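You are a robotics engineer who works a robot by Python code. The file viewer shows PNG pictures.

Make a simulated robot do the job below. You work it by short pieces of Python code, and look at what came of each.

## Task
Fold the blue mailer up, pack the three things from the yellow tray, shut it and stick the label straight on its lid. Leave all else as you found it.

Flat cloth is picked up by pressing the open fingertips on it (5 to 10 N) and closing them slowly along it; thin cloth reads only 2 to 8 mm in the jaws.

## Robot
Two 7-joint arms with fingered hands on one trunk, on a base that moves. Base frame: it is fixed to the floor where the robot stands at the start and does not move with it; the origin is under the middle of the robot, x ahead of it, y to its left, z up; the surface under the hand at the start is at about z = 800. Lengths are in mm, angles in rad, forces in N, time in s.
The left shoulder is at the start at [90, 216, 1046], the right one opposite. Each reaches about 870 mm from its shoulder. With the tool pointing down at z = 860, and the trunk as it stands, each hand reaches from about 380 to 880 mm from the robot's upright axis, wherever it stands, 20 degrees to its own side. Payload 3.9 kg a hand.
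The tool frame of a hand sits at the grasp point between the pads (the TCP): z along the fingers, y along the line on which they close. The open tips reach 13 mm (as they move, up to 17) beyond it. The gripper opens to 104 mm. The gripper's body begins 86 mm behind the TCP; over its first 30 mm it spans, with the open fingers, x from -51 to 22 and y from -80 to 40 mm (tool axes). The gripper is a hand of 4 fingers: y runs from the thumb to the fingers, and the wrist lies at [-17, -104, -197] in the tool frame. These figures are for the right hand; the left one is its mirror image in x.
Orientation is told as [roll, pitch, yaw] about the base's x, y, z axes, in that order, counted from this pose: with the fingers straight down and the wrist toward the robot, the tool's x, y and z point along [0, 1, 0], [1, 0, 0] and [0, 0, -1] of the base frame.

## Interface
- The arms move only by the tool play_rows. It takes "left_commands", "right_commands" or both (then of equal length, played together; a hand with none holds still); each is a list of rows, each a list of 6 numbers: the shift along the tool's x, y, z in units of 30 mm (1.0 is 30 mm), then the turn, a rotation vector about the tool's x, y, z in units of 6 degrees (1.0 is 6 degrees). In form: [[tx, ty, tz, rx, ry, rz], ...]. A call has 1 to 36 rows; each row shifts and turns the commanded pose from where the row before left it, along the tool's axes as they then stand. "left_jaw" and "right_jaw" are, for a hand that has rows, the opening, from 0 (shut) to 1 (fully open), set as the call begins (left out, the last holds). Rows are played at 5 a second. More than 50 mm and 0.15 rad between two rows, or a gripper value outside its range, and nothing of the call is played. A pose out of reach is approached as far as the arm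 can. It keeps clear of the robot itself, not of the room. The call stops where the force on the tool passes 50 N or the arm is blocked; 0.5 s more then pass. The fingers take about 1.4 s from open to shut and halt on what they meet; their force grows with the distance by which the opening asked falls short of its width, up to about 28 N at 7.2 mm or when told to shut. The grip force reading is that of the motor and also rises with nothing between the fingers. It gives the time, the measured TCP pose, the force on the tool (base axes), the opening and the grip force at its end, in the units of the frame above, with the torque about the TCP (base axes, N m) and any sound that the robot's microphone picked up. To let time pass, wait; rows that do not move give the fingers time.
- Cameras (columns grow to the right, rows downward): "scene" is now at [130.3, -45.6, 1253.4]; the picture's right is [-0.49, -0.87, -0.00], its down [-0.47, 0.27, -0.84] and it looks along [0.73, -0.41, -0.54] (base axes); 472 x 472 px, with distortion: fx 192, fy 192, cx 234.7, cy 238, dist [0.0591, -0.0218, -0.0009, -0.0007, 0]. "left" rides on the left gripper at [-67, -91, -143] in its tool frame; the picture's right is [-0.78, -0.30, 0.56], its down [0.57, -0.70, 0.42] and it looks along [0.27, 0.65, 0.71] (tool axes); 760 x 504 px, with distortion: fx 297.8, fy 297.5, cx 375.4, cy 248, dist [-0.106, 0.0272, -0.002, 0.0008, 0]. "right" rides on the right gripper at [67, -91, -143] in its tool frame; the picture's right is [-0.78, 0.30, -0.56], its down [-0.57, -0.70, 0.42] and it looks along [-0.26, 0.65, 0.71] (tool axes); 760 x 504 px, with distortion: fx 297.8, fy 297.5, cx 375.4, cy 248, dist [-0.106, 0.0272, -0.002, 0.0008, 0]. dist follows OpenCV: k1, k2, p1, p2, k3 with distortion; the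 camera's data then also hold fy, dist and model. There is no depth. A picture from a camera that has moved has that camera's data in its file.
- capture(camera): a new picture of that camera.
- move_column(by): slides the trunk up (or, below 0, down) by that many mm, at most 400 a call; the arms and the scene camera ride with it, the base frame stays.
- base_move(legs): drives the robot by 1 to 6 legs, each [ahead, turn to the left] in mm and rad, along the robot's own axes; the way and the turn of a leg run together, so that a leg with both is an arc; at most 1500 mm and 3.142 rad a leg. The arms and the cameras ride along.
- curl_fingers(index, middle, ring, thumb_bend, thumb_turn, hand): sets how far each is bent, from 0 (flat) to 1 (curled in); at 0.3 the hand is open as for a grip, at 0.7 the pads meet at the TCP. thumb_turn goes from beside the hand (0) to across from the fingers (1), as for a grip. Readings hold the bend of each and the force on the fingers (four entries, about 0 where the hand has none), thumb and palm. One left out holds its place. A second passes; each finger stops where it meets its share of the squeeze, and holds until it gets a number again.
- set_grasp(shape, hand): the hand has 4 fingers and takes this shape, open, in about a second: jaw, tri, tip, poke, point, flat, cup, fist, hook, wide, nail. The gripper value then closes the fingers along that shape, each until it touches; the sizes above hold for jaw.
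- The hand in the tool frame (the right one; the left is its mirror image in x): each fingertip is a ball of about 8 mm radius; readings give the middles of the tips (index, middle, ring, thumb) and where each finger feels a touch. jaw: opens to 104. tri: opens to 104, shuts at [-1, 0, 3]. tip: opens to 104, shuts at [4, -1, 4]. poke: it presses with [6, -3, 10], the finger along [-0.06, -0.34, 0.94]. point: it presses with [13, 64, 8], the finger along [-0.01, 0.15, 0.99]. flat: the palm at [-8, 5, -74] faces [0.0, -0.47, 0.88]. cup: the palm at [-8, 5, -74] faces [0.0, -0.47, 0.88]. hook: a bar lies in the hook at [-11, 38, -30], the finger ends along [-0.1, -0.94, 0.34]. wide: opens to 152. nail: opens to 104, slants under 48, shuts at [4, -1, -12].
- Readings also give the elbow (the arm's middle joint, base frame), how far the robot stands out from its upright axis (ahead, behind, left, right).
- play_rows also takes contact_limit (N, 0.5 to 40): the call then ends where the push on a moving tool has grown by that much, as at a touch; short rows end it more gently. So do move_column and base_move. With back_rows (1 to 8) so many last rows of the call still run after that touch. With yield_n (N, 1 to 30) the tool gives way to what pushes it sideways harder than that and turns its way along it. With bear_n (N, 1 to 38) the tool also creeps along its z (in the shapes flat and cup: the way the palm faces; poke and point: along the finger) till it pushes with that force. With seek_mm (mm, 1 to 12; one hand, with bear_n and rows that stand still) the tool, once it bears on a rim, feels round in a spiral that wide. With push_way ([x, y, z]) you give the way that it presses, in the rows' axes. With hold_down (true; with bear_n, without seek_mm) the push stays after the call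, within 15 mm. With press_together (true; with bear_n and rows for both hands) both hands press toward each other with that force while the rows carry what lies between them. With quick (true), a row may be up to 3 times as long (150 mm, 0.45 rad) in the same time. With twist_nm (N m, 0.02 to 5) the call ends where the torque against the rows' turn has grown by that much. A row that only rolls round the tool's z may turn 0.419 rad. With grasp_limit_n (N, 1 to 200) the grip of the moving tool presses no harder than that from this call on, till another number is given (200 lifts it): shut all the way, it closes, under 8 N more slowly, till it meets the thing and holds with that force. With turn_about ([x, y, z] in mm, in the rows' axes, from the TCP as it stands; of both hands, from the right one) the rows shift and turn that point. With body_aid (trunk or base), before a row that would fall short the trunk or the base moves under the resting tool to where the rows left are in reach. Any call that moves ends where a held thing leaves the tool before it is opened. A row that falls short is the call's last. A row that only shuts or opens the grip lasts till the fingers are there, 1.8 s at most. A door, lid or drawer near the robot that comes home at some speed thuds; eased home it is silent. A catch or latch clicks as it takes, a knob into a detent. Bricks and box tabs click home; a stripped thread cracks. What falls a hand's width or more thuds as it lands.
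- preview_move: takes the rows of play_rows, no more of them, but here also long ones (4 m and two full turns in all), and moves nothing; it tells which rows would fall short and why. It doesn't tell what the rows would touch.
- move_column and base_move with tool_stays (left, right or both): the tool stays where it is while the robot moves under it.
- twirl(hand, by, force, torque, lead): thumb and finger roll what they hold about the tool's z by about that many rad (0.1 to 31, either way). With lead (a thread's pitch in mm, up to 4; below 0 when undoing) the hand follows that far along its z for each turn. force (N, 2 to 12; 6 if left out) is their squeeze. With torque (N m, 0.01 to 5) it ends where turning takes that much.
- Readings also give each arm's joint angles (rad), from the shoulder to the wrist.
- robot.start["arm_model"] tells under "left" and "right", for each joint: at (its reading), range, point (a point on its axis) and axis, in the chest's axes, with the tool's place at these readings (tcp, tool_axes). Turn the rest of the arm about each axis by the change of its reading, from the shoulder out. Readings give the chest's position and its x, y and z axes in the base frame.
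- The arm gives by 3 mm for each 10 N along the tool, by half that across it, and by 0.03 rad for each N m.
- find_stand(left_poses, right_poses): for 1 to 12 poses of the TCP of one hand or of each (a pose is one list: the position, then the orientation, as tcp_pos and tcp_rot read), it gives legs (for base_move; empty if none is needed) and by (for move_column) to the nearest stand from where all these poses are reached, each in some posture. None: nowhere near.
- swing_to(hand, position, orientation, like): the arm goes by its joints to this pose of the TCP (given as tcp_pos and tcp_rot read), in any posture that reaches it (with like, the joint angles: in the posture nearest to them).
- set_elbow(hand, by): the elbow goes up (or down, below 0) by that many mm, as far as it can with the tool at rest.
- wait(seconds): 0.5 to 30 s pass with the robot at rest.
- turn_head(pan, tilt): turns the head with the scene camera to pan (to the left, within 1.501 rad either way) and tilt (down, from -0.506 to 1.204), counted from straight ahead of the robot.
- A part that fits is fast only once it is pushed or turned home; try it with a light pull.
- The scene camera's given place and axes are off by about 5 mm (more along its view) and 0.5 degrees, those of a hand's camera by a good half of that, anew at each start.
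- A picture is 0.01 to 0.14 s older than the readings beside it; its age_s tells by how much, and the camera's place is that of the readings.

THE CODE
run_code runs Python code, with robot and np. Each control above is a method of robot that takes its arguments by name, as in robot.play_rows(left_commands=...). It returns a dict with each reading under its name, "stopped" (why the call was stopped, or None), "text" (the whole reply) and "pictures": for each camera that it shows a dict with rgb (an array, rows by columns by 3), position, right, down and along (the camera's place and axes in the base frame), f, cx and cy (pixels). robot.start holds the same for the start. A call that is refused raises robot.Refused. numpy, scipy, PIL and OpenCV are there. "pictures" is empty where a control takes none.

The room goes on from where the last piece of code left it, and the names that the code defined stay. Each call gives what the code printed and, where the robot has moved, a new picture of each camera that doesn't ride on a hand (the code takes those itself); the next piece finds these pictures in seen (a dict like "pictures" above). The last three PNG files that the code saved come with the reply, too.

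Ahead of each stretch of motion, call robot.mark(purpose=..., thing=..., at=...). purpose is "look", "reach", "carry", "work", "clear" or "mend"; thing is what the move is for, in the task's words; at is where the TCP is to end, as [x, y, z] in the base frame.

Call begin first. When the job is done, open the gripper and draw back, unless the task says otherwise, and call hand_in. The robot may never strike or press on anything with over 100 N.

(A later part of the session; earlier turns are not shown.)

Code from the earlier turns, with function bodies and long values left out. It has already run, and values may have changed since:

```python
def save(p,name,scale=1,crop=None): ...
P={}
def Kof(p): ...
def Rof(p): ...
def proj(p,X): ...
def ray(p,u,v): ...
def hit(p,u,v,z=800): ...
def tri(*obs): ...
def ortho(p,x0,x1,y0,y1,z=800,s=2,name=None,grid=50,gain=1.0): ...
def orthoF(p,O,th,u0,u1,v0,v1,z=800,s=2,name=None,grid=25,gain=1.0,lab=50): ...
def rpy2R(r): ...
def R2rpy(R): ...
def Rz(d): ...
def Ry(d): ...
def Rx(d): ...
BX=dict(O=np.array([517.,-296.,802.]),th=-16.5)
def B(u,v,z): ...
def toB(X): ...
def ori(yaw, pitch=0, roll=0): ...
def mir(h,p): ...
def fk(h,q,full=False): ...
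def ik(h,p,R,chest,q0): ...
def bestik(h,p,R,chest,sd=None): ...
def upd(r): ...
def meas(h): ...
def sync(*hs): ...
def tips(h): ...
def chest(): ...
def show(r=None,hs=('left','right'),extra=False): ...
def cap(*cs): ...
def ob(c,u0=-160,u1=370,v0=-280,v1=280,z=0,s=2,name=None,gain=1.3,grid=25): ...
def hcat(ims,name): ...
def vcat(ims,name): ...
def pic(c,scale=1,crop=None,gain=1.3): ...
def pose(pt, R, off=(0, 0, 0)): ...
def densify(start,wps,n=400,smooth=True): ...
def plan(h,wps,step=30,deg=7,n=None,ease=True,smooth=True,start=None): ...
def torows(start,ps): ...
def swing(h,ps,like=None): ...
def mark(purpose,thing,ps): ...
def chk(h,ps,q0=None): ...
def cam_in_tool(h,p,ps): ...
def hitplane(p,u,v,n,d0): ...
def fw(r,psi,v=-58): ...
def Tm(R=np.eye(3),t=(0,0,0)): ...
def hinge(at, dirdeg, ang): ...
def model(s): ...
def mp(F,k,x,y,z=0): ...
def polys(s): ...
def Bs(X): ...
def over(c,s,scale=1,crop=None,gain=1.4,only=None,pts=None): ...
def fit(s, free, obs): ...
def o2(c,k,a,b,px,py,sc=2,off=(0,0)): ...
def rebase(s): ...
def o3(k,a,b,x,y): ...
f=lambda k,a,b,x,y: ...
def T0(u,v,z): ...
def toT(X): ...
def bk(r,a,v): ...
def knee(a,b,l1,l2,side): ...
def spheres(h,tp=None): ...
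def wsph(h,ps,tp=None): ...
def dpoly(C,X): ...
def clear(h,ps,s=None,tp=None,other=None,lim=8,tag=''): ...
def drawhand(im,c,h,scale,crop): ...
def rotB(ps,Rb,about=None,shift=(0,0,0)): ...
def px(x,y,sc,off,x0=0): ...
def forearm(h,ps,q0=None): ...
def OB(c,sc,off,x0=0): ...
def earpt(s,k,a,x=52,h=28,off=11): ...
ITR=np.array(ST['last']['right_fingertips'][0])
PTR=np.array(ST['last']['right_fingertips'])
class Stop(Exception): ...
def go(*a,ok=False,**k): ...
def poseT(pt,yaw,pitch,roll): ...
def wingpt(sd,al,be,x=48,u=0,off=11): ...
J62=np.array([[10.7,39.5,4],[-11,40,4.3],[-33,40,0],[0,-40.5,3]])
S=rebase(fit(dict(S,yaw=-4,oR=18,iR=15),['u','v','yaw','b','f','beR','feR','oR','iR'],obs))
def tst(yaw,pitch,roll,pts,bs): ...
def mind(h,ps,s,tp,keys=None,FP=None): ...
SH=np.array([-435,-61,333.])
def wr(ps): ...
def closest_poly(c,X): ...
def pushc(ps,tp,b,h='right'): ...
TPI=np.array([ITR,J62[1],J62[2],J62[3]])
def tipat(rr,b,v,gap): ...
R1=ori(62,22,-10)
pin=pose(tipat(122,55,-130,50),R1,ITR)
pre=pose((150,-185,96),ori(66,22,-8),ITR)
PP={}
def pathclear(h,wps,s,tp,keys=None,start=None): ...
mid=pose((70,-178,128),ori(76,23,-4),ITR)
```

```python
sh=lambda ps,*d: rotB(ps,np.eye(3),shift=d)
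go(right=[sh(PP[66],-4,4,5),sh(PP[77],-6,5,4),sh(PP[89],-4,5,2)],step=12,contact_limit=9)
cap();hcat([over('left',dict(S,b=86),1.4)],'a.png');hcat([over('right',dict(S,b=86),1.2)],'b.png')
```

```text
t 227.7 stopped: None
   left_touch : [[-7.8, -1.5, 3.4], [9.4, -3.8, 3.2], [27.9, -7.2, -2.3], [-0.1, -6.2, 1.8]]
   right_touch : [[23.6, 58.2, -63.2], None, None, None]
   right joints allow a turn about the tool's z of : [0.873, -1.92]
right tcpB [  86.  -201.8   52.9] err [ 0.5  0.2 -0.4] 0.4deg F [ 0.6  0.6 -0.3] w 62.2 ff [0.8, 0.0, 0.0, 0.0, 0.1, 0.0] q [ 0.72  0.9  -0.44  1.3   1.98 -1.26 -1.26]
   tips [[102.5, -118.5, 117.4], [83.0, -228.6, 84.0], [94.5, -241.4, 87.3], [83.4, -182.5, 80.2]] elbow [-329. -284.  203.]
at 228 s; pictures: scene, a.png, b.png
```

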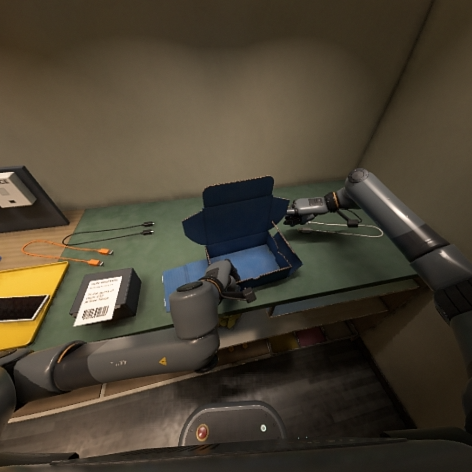

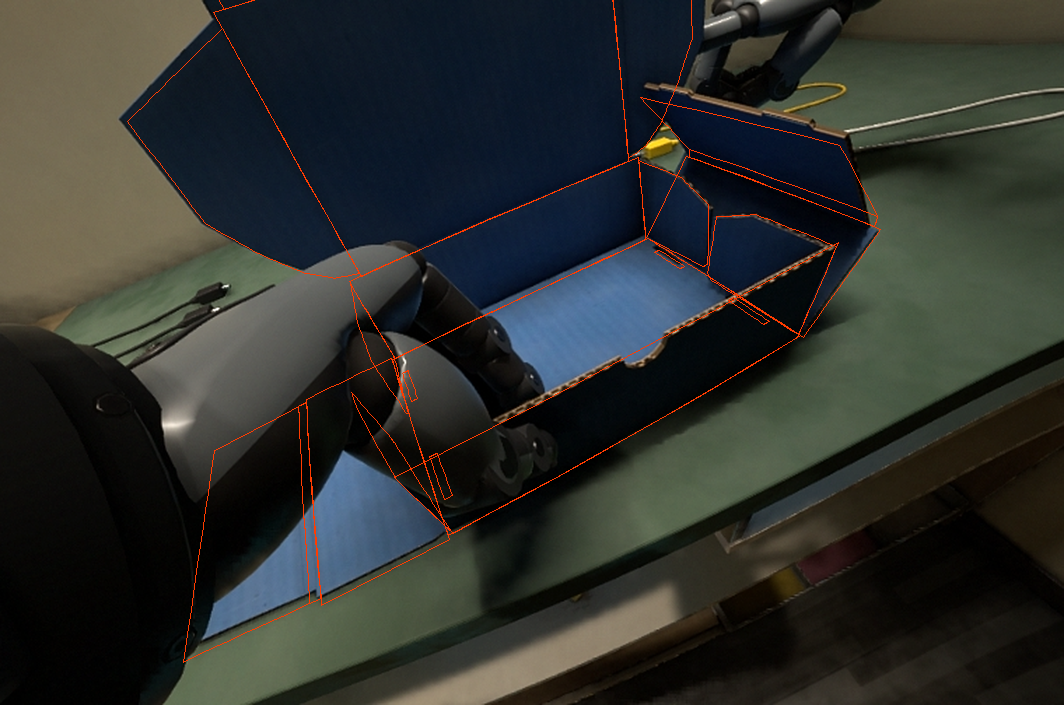

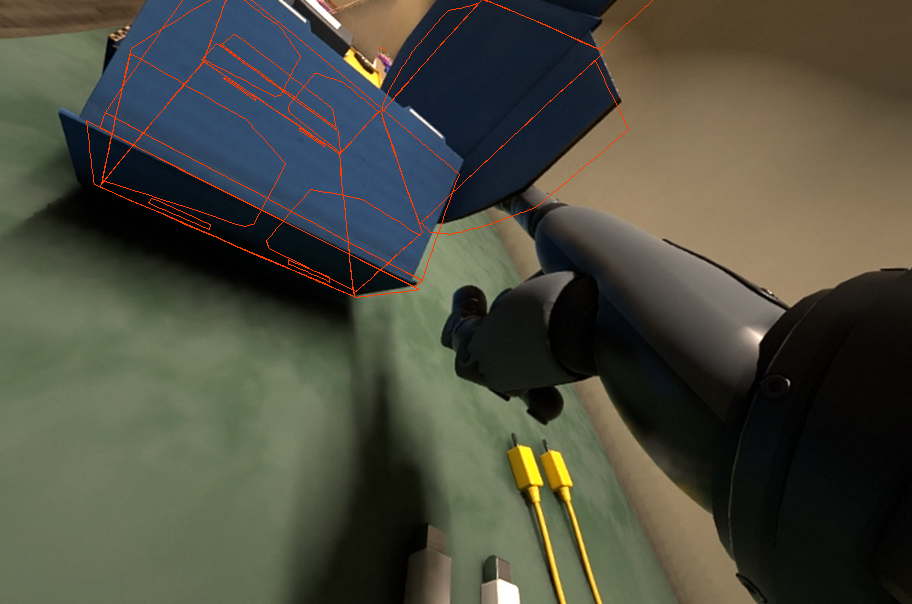

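```python
def hp(T,d,pitch,u=-8,yaw=90,sg=-1):
    # thumb tip at (v,z)=T, tips d apart; sg=-1 right wall
    R=ori(yaw,pitch); return pose((u,T[0],T[1]),R,(0,-d/2,3))
def jw(d): return float(np.clip((d-16)/104,0,1))
def tipsd(d): return np.array([[7+5*(d-17)/103,d/2-.5,3.5],[-11,d/2,4],[-30-5*(d-17)/103,d/2,0],[0,-d/2,2.5]])
S.update(b=66,oR=54,iR=76,dR=2)
preR=hp((-176,66),120,42); t1=hp((-160,38),120,42)
out1=sh(PP[66],10,-4,-2); out2=pose((128,-190,122),ori(72,26,-4),ITR); out3=pose((70,-176,160),ori(82,32,0),ITR)
print(toB(out3[0]),toB(preR[0]),toB(t1[0]))
pathclear('right',[out2,out3],S,PTR,start=out1)
pathclear('right',[sh(preR,8,0,22),preR,t1],S,tipsd(120),start=out3)
pathclear('right',[sh(preR,8,0,22)],S,PTR,start=out3)
for al,T in ((66,(-142,39.6)),(78,(-133,45)),(88,(-125,47.6))): clear('right',hp(T,120,42),dict(S,oR=al),tipsd(120),other=(meas('left'),None),lim=15)
go(right=[sh(PP[77],0,4,2),out1,out2,out3,sh(preR,8,0,22),preR,t1,hp((-125,47.6),120,42),hp((-124.5,46),76,36),hp((-124.5,40),68,14),hp((-124.5,30),27,-3)],preview=True,step=45,deg=8)
```

```text
[  77.3 -245.7   89.2] [  -8.  -133.4  108.4] [  -8.  -117.4   80.4]
{'dR': (12, 'index1', 0)}
{'dR': (18, 'ring2', 2), 'oR': (-2, 'thumb', 18), 'sR': (-2, 'thumb', 18), 'iR': (0, 'thumb', 18)}
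{}
 right [ -8. -99.  82.] ['oR:thumb -6', 'sR:thumb -6', 'iR:thumb -4']
 right [ -8. -90.  87.] ['oR:thumb -2', 'sR:thumb -2', 'iR:thumb 1']
 right [ -8. -82.  90.] ['feR:thumb 12', 'oR:thumb 0', 'sR:thumb 2', 'iR:thumb 6']
19 rows: right hand would fall short: row 4, 5 (row 4: the arm is stretched; short by 11.0 mm and 0.035 rad; another posture of the arm reaches the last pose; with body_aid the robot looks for a place from which the rows are in reach)
right fingertips at the last pose, as now bent (base frame): [[514.0, -310.0, 861.0], [526.0, -426.0, 873.0], [543.0, -432.0, 878.0], [511.0, -387.0, 853.0]]
at 228 s; pictures: scene
```

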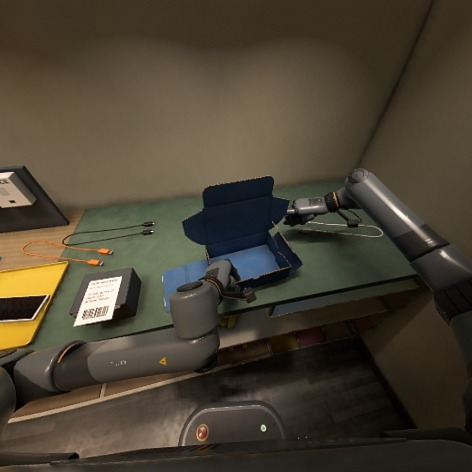

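```python
out2=pose((140,-186,108),ori(62,22,-8),ITR); out3=pose((62,-180,150),ori(76,27,-3),ITR)
preR=hp((-178,62),120,38); t1=hp((-166,40),120,38)
pathclear('right',[out2,out3],S,PTR,start=out1)
pathclear('right',[sh(preR,6,0,26),preR,t1],S,tipsd(120),start=out3)
r=go(right=[sh(PP[77],0,4,2),out1,out2,out3,sh(preR,6,0,26),preR,t1,hp((-125,47.6),120,38),hp((-124.5,46),76,36),hp((-124.5,40),68,14),hp((-124.5,30),27,-3)],preview=True,step=45,deg=8)
if 'every row' in r['text']:
    mark('mend','back wall of the blue mailer',out3)
    go(right=[sh(PP[89],-9,5,2)],step=6,quiet=True)
    go(right=[sh(PP[77],-4,4,3),out1],step=10,quiet=True)
    go(right=[out2,out3],step=28,quiet=True)
    mark('reach','right side wall of the blue mailer',t1)
    go(right=[sh(preR,6,0,26),preR,t1],step=22,right_jaw=1.0)
    cap();hcat([over('left',S,1.4)],'a.png');hcat([over('right',S,1.2)],'b.png')
```

```text
{'dR': (12, 'index1', 0)}
{'oR': (4, 'thumb', 18), 'sR': (3, 'thumb', 18), 'iR': (4, 'thumb', 18)}
19 rows: every row is in reach
right fingertips at the last pose, as now bent (base frame): [[514.0, -310.0, 861.0], [526.0, -426.0, 873.0], [543.0, -432.0, 878.0], [511.0, -387.0, 853.0]]
t 235.8 stopped: None
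   left_touch : [[-8.4, -1.2, 2.9], [10.0, -4.1, 2.4], [27.8, -6.8, -0.4], [0.5, -6.0, 0.6]]
   right joints allow a turn about the tool's z of : [4.189, -1.745]
right tcpB [  -6.7 -119.6   78.1] err [ 1.3  0.9 -1.2] 0.2deg F [ 0.3 -0.6  0.2] w 96.6 ff [0.1, 0.0, 0.0, 0.0, 0.0, 0.0] q [ 0.65  0.84 -0.36  1.35  2.29 -1.64 -1.39]
   tips [[-18.1, -72.4, 112.8], [5.0, -69.9, 112.3], [28.8, -71.8, 113.9], [-6.9, -166.8, 40.2]] elbow [-340. -277.  176.]
at 236 s; pictures: scene, a.png, b.png
```

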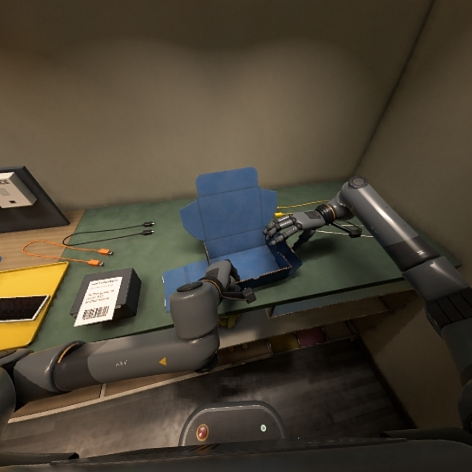

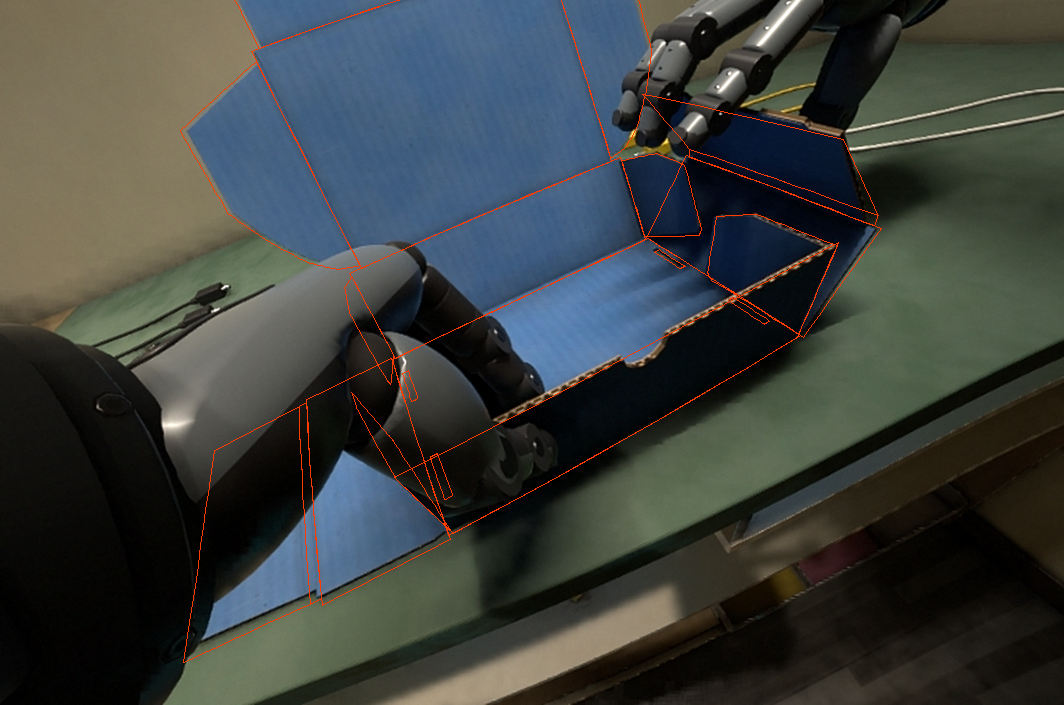

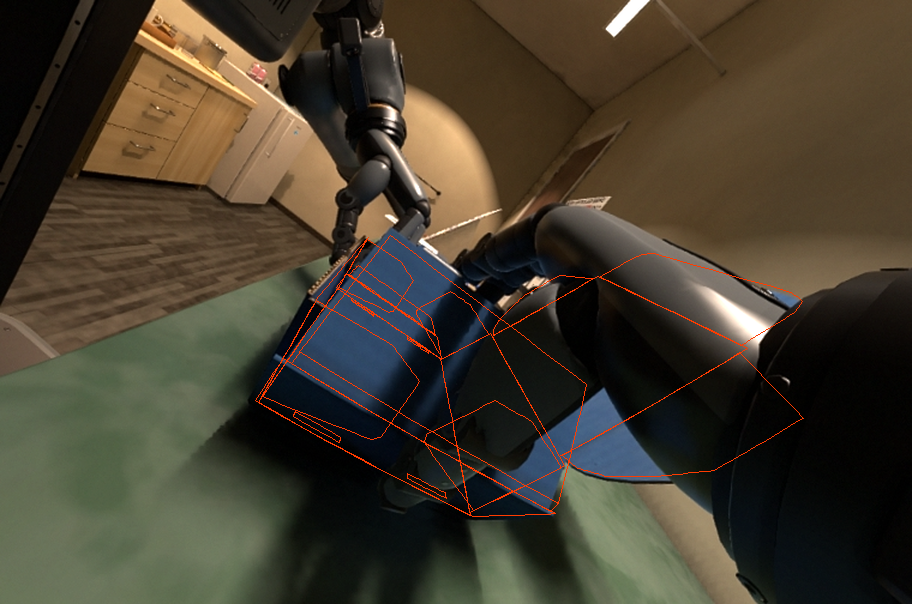

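```python
t2=hp((-129,45),120,36)
mark('work','right side wall of the blue mailer',t2)
go(right=[hp((-146,40),120,38),t2],step=9)
S.update(oR=84)
cap();hcat([over('left',S,2.4,(360,20,700,290))],'a.png');hcat([over('right',S,1.2)],'b.png')
```

```text
t 237.9 stopped: None
   left_touch : [[-7.9, -0.8, 3.2], [10.1, -3.5, 3.0], [29.4, -7.0, -2.0], [-0.4, -6.7, 1.5]]
   right_touch : [None, None, None, [-0.2, -53.8, 4.3]]
   right joints allow a turn about the tool's z of : [4.014, -1.92]
right tcpB [ -6.5 -82.7  82.5] err [ 1.5 -0.4 -0.2] 0.1deg F [ 0.2 -1.6 -0.8] w 103.9 ff [0.1, 0.1, 0.0, 0.1, 1.3, 0.0] q [ 0.64  0.85 -0.41  1.48  2.27 -1.54 -1.33]
   tips [[-18.0, -34.2, 115.4], [5.1, -31.7, 114.8], [28.9, -33.5, 116.5], [-6.7, -130.7, 46.7]] elbow [-340. -277.  180.]
at 238 s; pictures: scene, a.png, b.png
```

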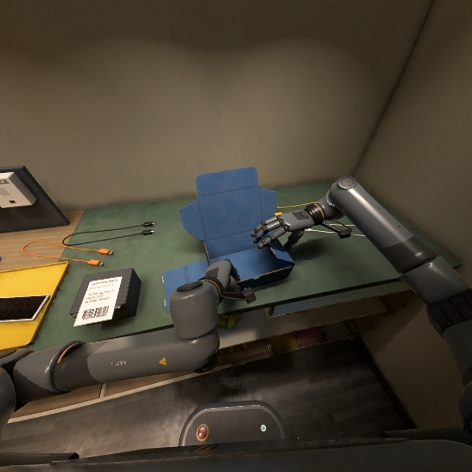

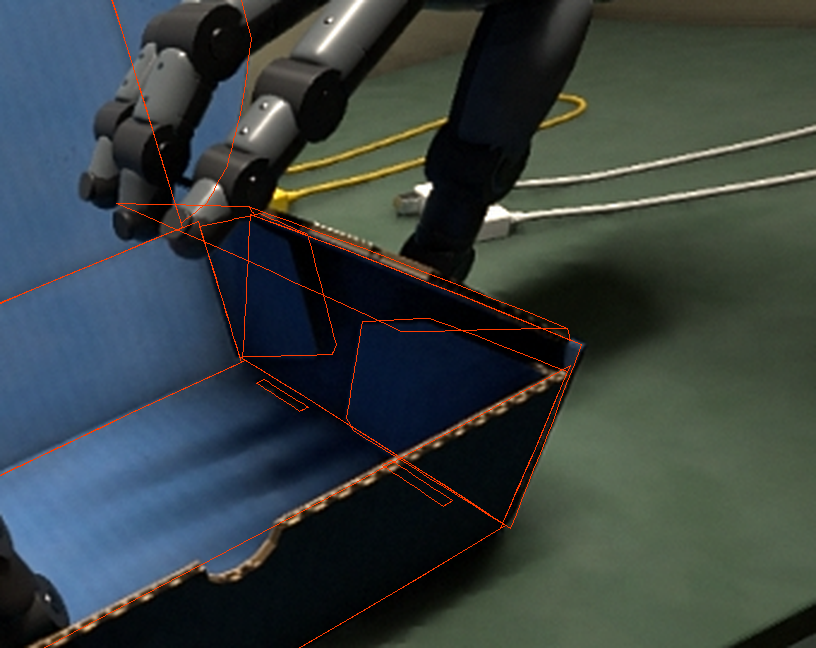

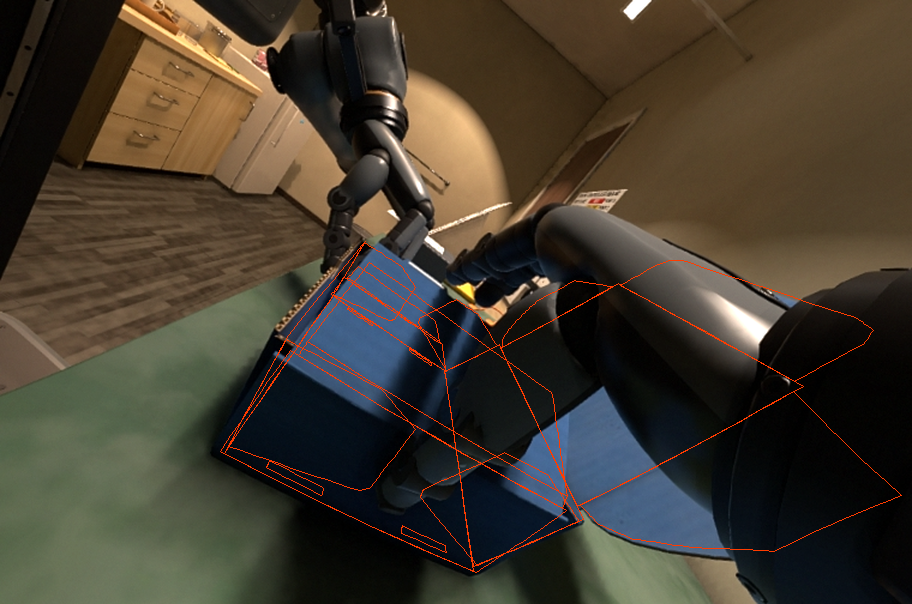

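```python
crop=(400,60,660,270)
hcat([pic('left',4,crop,3.2)],'a.png')
hcat([over('left',dict(S,oR=83,iR=57,beR=95),4,crop,3.2,only=['oR','sR','iR','beR','feR'])],'b.png')
hcat([over('right',dict(S,oR=83,iR=57,beR=95),2.5,(150,160,520,500),2,only=['oR','sR','iR'])],'c.png')
```

```text
at 238 s; pictures: a.png, b.png, c.png
```

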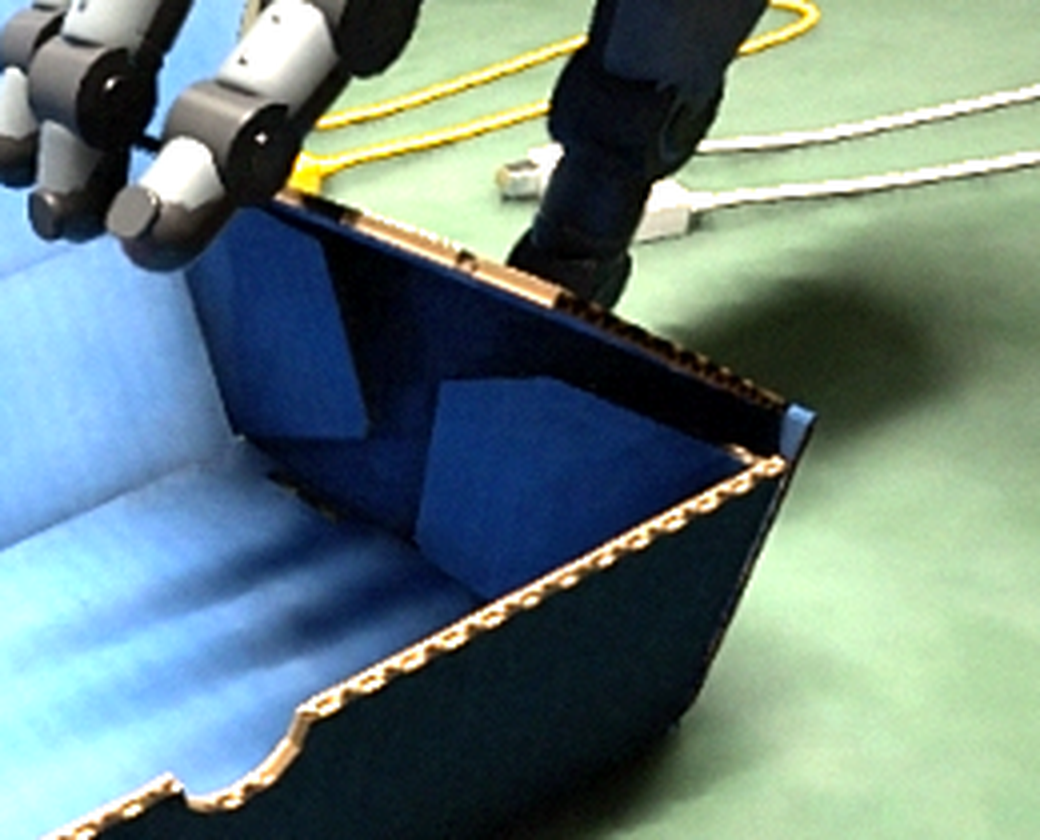

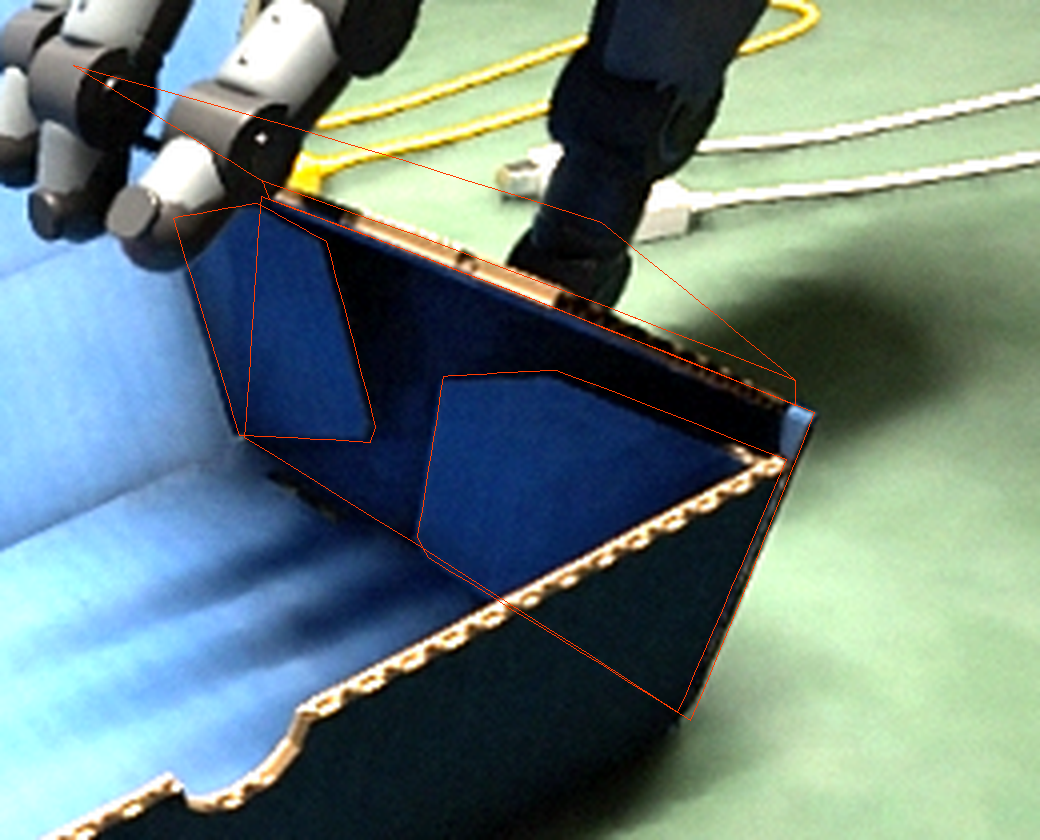

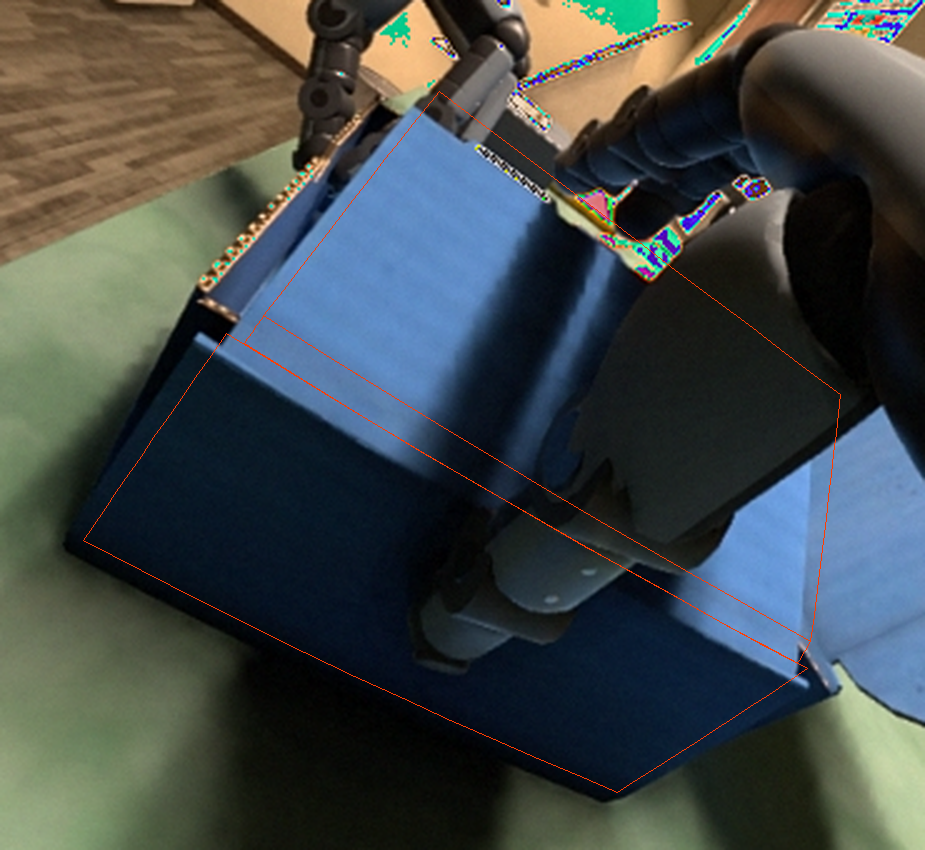

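```python
t3=hp((-128.5,46),74,35); t4=hp((-127.5,46),74,29)
mark('work','right side wall of the blue mailer',t4)
rows=plan('right',[t3],ease=False,n=3,step=100,deg=30)+plan('right',[t4],ease=False,n=3,step=100,deg=30,start=t3)
go(right=rows,raw=True,right_jaw=jw(74))
S.update(oR=86,iR=96,beR=96)
cap();hcat([pic('left',4,crop,3.2)],'a.png');hcat([over('left',S,4,crop,3.2,only=['oR','sR','iR','beR','feR'])],'b.png');hcat([over('right',S,1.2)],'c.png')
```

```text
t 239.6 stopped: None
   left_touch : [[-8.6, -1.3, 3.3], [10.4, -4.4, 2.4], [28.6, -7.1, -1.7], [0.0, -5.9, 0.6]]
   right_touch : [[11.0, 37.2, -31.4], None, [-34.7, 41.5, -32.5], [-3.3, -36.9, 4.5]]
   right joints allow a turn about the tool's z of : [3.84, -1.92]
right tcpB [  -7.  -100.3   64.2] err [ 1.  -3.7 -2.4] 0.9deg F [ 3.4 -6.2 -0.7] w 60.4 ff [11.3, 0.0, 3.5, 0.0, 21.7, 0.0] q [ 0.65  0.89 -0.44  1.51  2.17 -1.53 -1.32]
   tips [[-16.9, -69.1, 76.2], [4.6, -70.7, 76.6], [25.8, -70.6, 81.0], [-4.4, -137.7, 41.6]] elbow [-344. -282.  184.]
at 240 s; pictures: scene, a.png, b.png, c.png
```

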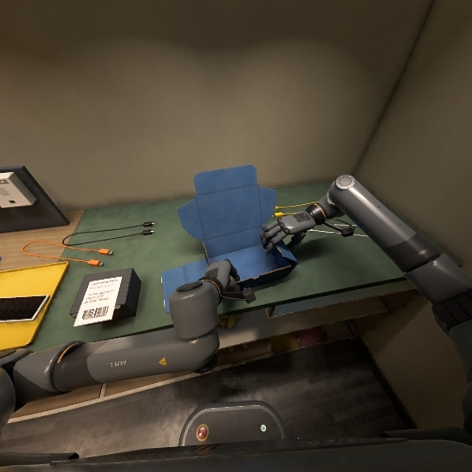

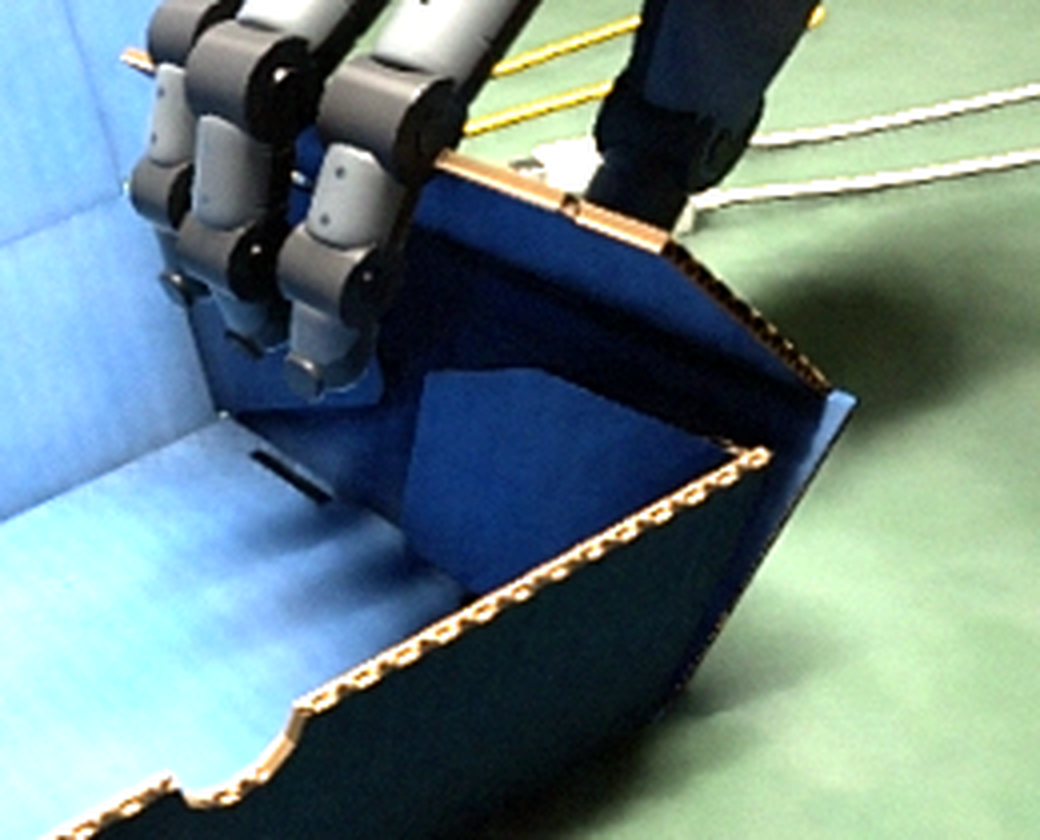

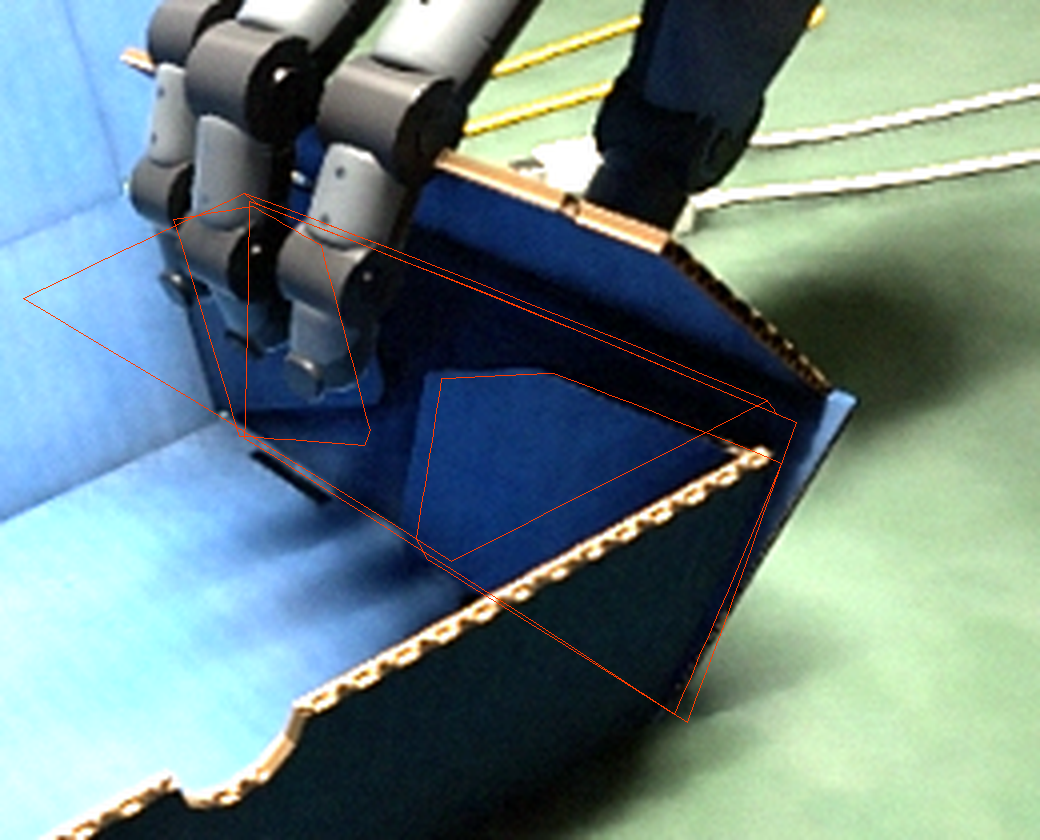

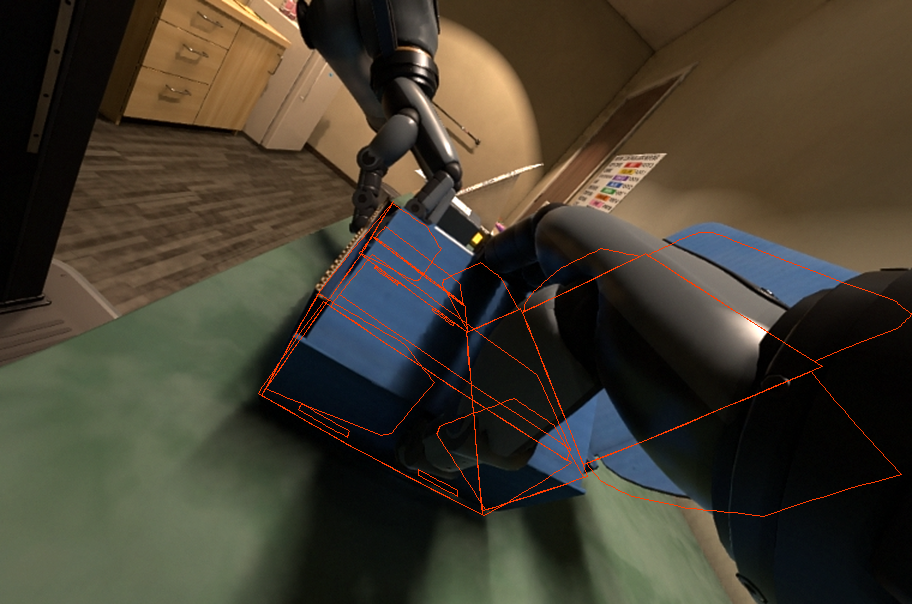

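```python
m1=hp((-137,43),116,31); m2=hp((-133,52),116,53); m3=hp((-132,54),68,50)
r=go(right=[m1,m2,m3,hp((-127,48),68,25)],preview=True)
clear('right',m2,dict(S,oR=83,iR=66),tipsd(116),lim=25);clear('right',m3,dict(S,oR=83,iR=66),tipsd(68),lim=25)
if 'every row' in r['text']:
    mark('mend','right side wall of the blue mailer',m2)
    rows=plan('right',[m1],ease=False,n=4,step=100,deg=30)+plan('right',[m2],step=15,deg=5,start=m1)
    go(right=rows,raw=True,right_jaw=jw(116))
    S.update(oR=83,iR=66)
    cap();hcat([over('left',S,2.2,(250,20,700,380),2.6,only=['base','b','f','oR','sR','iR','beR','feR'])],'b.png');hcat([over('right',S,1.4,only=['base','oR','sR','iR','dR'])],'c.png')
```

```text
10 rows: every row is in reach
right fingertips at the last pose, as now bent (base frame): [[513.0, -365.0, 880.0], [534.0, -369.0, 880.0], [556.0, -373.0, 884.0], [514.0, -439.0, 847.0]]
 right [  -8. -100.  100.] ['feR:thumb 20', 'oR:thumb 3', 'sR:thumb 6', 'iR:thumb 11']
 right [  -8. -112.   82.] ['feR:thumb 19', 'oR:thumb 2', 'sR:thumb 8', 'iR:middle2 1']
t 242.7 stopped: None
   left_touch : [[-7.5, -1.2, 3.4], [10.7, -4.4, 2.9], [27.4, -6.5, -1.8], [0.2, -6.1, 0.1]]
   right_touch : [None, None, None, [0.2, -53.6, 5.9]]
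   right joints allow a turn about the tool's z of : [4.712, -1.396]
right tcpB [  -7.1 -100.8  100.1] err [ 0.9 -0.3 -0. ] 0.3deg F [-0.2 -0.8 -0.4] w 92.8 ff [0.1, 0.0, 0.0, 0.0, 1.0, 0.0] q [ 0.61  0.77 -0.3   1.27  2.45 -1.67 -1.41]
   tips [[-19.3, -64.1, 143.1], [3.4, -62.9, 143.9], [27.4, -65.2, 144.6], [-7.0, -135.6, 52.5]] elbow [-339. -263.  159.]
at 243 s; pictures: scene, b.png, c.png
```

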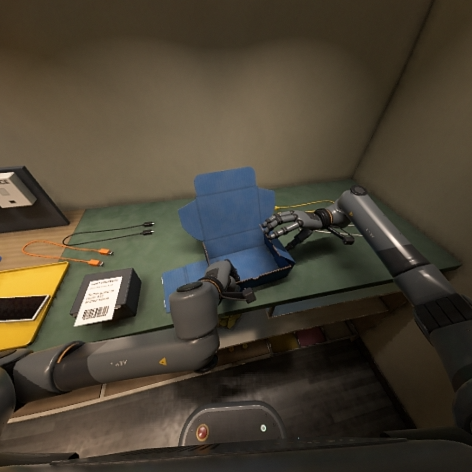

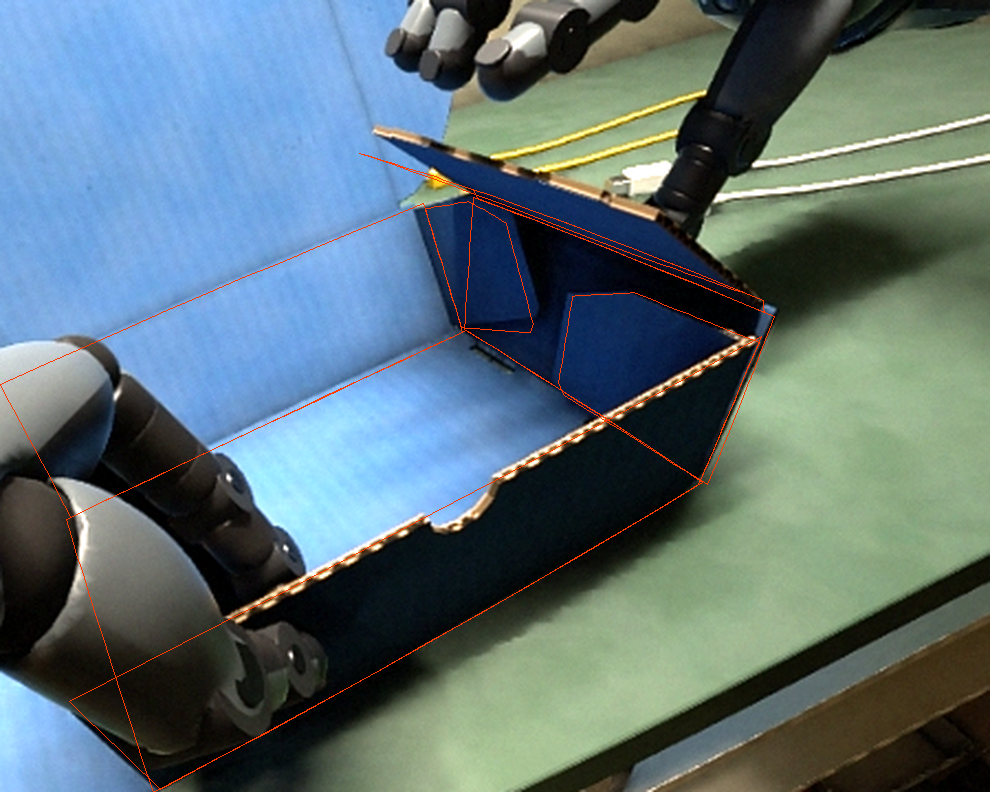

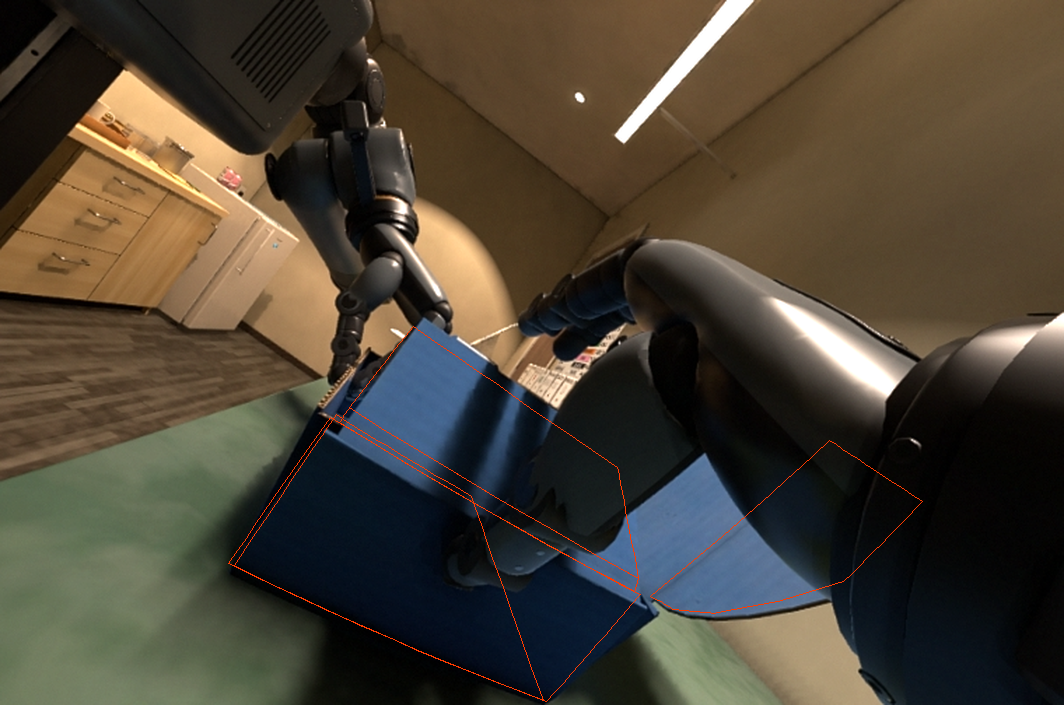

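```python
o=OB('left',2.2,(250,20))
obs=[o('base',73.5,-113,457,331),o('b',68,-110.5,415,207),o('iR',66.5,69,376,134),o('iR',66.5,-69,659,221),o('oR',68.5,-75.5,772,314),o('f',67.5,110.5,755,339),o('beR',66,2.5,533,319),o('feR',70,-50,566,296)]
F,Pn=model(S)
for c,k,a,b,x,y in obs: print(k,a,b,(proj(P['left'],Bs(mp(F,k,a,b)))[0]-[x,y]).round(1))
S2=fit(S,['u','v','yaw','b','oR','iR','f','beR','feR'],obs)
hcat([over('left',S2,2.2,(250,20,700,380),2.6,only=['base','b','f','oR','sR','iR','beR','feR'])],'b.png')
F,_=model(S2);print(mp(F,'iR',0,0),mp(F,'iR',66.5,0),mp(F,'oR',68.5,0))
```

```text
base 73.5 -113 [ 4.3 -0.2]
b 68 -110.5 [ 3.9 -1.4]
iR 66.5 69 [-7.6  8.7]
iR 66.5 -69 [-11.6  15.3]
oR 68.5 -75.5 [1.1 1.2]
f 67.5 110.5 [ 2.8 -1. ]
beR 66 2.5 [-1.3  6.3]
feR 70 -50 [2.9 0. ]
{'u': 1.7, 'v': 2.9, 'yaw': 0.2, 'b': 63.0, 'oR': 77.1, 'iR': 65.4, 'f': 83.6, 'beR': 89.6, 'feR': 96.3} res [ 1.1  0.1 -1.1 -0.2 -1.  -0.9 -0.9 -0.2  2.2 -0.6 -0.4  0.5  0.2  0.4 -0.3 -0.6]
[   2.1 -123.4   72.4] [  2.  -70.6 112.9] [   2.1 -125.4   66.8]
at 243 s; pictures: b.png
```

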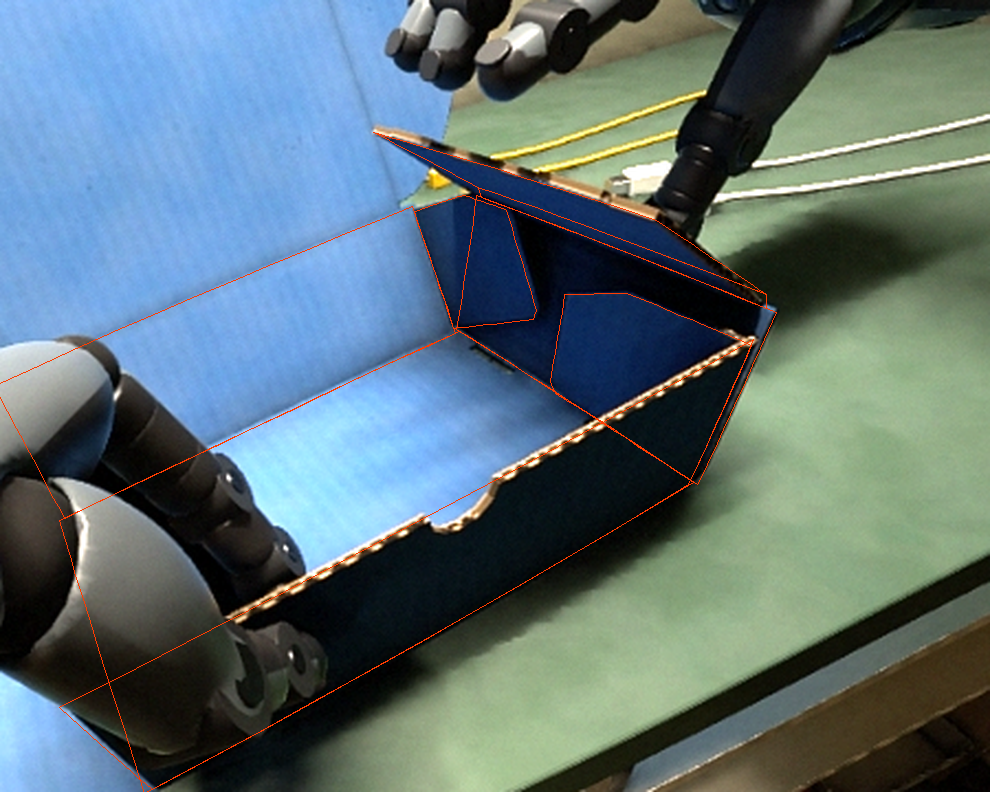

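```python
S=rebase(S2) or S
print(S,BX)
def hpF(Fp,vT,d,u=-8):
    # finger tip middle at Fp=(v,z), thumb at v=vT
    dv=Fp[0]-vT;p=np.degrees(np.arccos(np.clip(dv/d,-1,1)));return hp((vT,Fp[1]-d*np.sin(np.radians(p))),d,p,u)
def fpt(al,slope,x=45):
    F,_=model({'oR':al,'iR':180-slope-al});return mp(F,'iR',x,0,-10.5)[1:]
c1=hp((-136,55),68,53.5)
arc=[hpF(fpt(80,25),-133,68),hpF(fpt(83,12),-130,68),hpF(fpt(85,0),-128,68),hpF(fpt(85,-8),-127.5,68)]
for a in [c1]+arc: print(toB(a[0]+a[1]@np.array([0,-34,3])).round(1),toB(a[0]+a[1]@np.array([-11,34,4])).round(1))
mark('work','right side wall of the blue mailer',arc[-1])
rows=plan('right',[c1],ease=False,n=3,step=100,deg=30)+[c1]+plan('right',arc,step=7,deg=4,start=c1)
go(right=rows,raw=True,right_jaw=jw(68))
S.update(oR=85,iR=103)
cap();hcat([pic('left',4,crop,3.2)],'a.png');hcat([over('left',S,4,crop,3.2,only=['oR','sR','iR','beR','feR'])],'b.png');hcat([over('right',S,1.2)],'c.png')
```

```text
frame {'O': array([ 540.7, -302.1,  803. ]), 'th': -7.5}
{'yaw': 0, 'u': 0, 'f': 83.6, 'v': 0, 'feL': 78, 'b': 63.0, 'lid': 2, 'beL': 89, 'beR': 89.6, 'feR': 96.3, 'oR': 77.1, 'iR': 65.4, 'dR': 2} {'O': array([ 540.7, -302.1,  803. ]), 'th': -7.5}
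[  -8. -136.   55.] [  3.  -94.7 109.1]
[  -8.  -133.    52.4] [  3.  -85.1 100.6]
[  -8.  -130.    51.1] [  3.  -75.4  91.7]
[  -8.  -128.    47.8] [  3.  -69.4  82.3]
[  -8.  -127.5   42.5] [  3.  -68.1  75.6]
t 244.6 stopped: stopped in row 6 (right hand): the held thing left the tool; the commanded pose is now the measured one
   left_touch : [[-7.8, -1.0, 2.9], [10.4, -4.3, 4.7], [28.2, -7.1, -2.8], [-0.5, -6.6, 1.1]]
   right_touch : [None, None, None, [-0.2, -35.5, 7.8]]
   right joints allow a turn about the tool's z of : [4.712, -0.524]
   stopped in row 6 (right hand) : the held thing left the tool; the commanded pose is now the measured one
right tcpB [  -5.7 -117.5   84.4] err [0. 0. 0.] 0.0deg F [ 0.4 -1.5 -1.7] w 67.5 ff [0.0, 0.1, 0.0, 0.0, 1.0, 0.1] q [ 0.64  0.74 -0.3   1.16  2.43 -1.74 -1.46]
   tips [[-16.3, -92.9, 110.5], [5.5, -90.5, 113.4], [27.3, -95.7, 111.6], [-5.9, -139.2, 48.2]] elbow [-328. -261.  162.]
Traceback (most recent call last):
  File "code118", line 14, in <module>
    go(right=rows,raw=True,right_jaw=jw(68))
    ~~^^^^^^^^^^^^^^^^^^^^^^^^^^^^^^^^^^^^^^
  File "code70", line 8, in go
    raise Stop(r['stopped'])
Stop: stopped in row 6 (right hand): the held thing left the tool; the commanded pose is now the measured one
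at 245 s; pictures: scene
```

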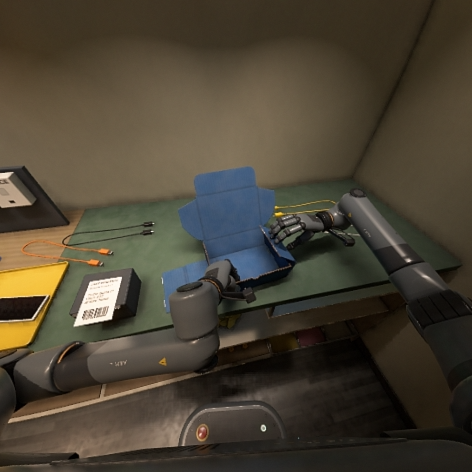

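```python
S.update(oR=79,iR=72)
cap();hcat([over('left',S,3.4,(380,0,680,270),3.0,only=['oR','sR','iR','beR','feR'])],'b.png');hcat([over('right',S,1.4,only=['oR','sR','iR'])],'c.png');show(None,('right',),True)
```

```text
right tcpB [  -5.7 -117.5   84.4] err [0. 0. 0.] 0.0deg F [ 0.4 -1.5 -1.7] w 67.5 ff [0.0, 0.1, 0.0, 0.0, 1.0, 0.1] q [ 0.64  0.74 -0.3   1.16  2.43 -1.74 -1.46]
   tips [[-16.3, -92.9, 110.5], [5.5, -90.5, 113.4], [27.3, -95.7, 111.6], [-5.9, -139.2, 48.2]] elbow [-328. -261.  162.]
    jaw [0.48, 0.46, 0.49, 0.42, 0.99] [[10.6, 35.7, 4.0], [-11.2, 39.4, 4.2], [-33.0, 34.9, 1.2], [0.2, -41.9, 4.4]]
at 246 s; pictures: b.png, c.png
```

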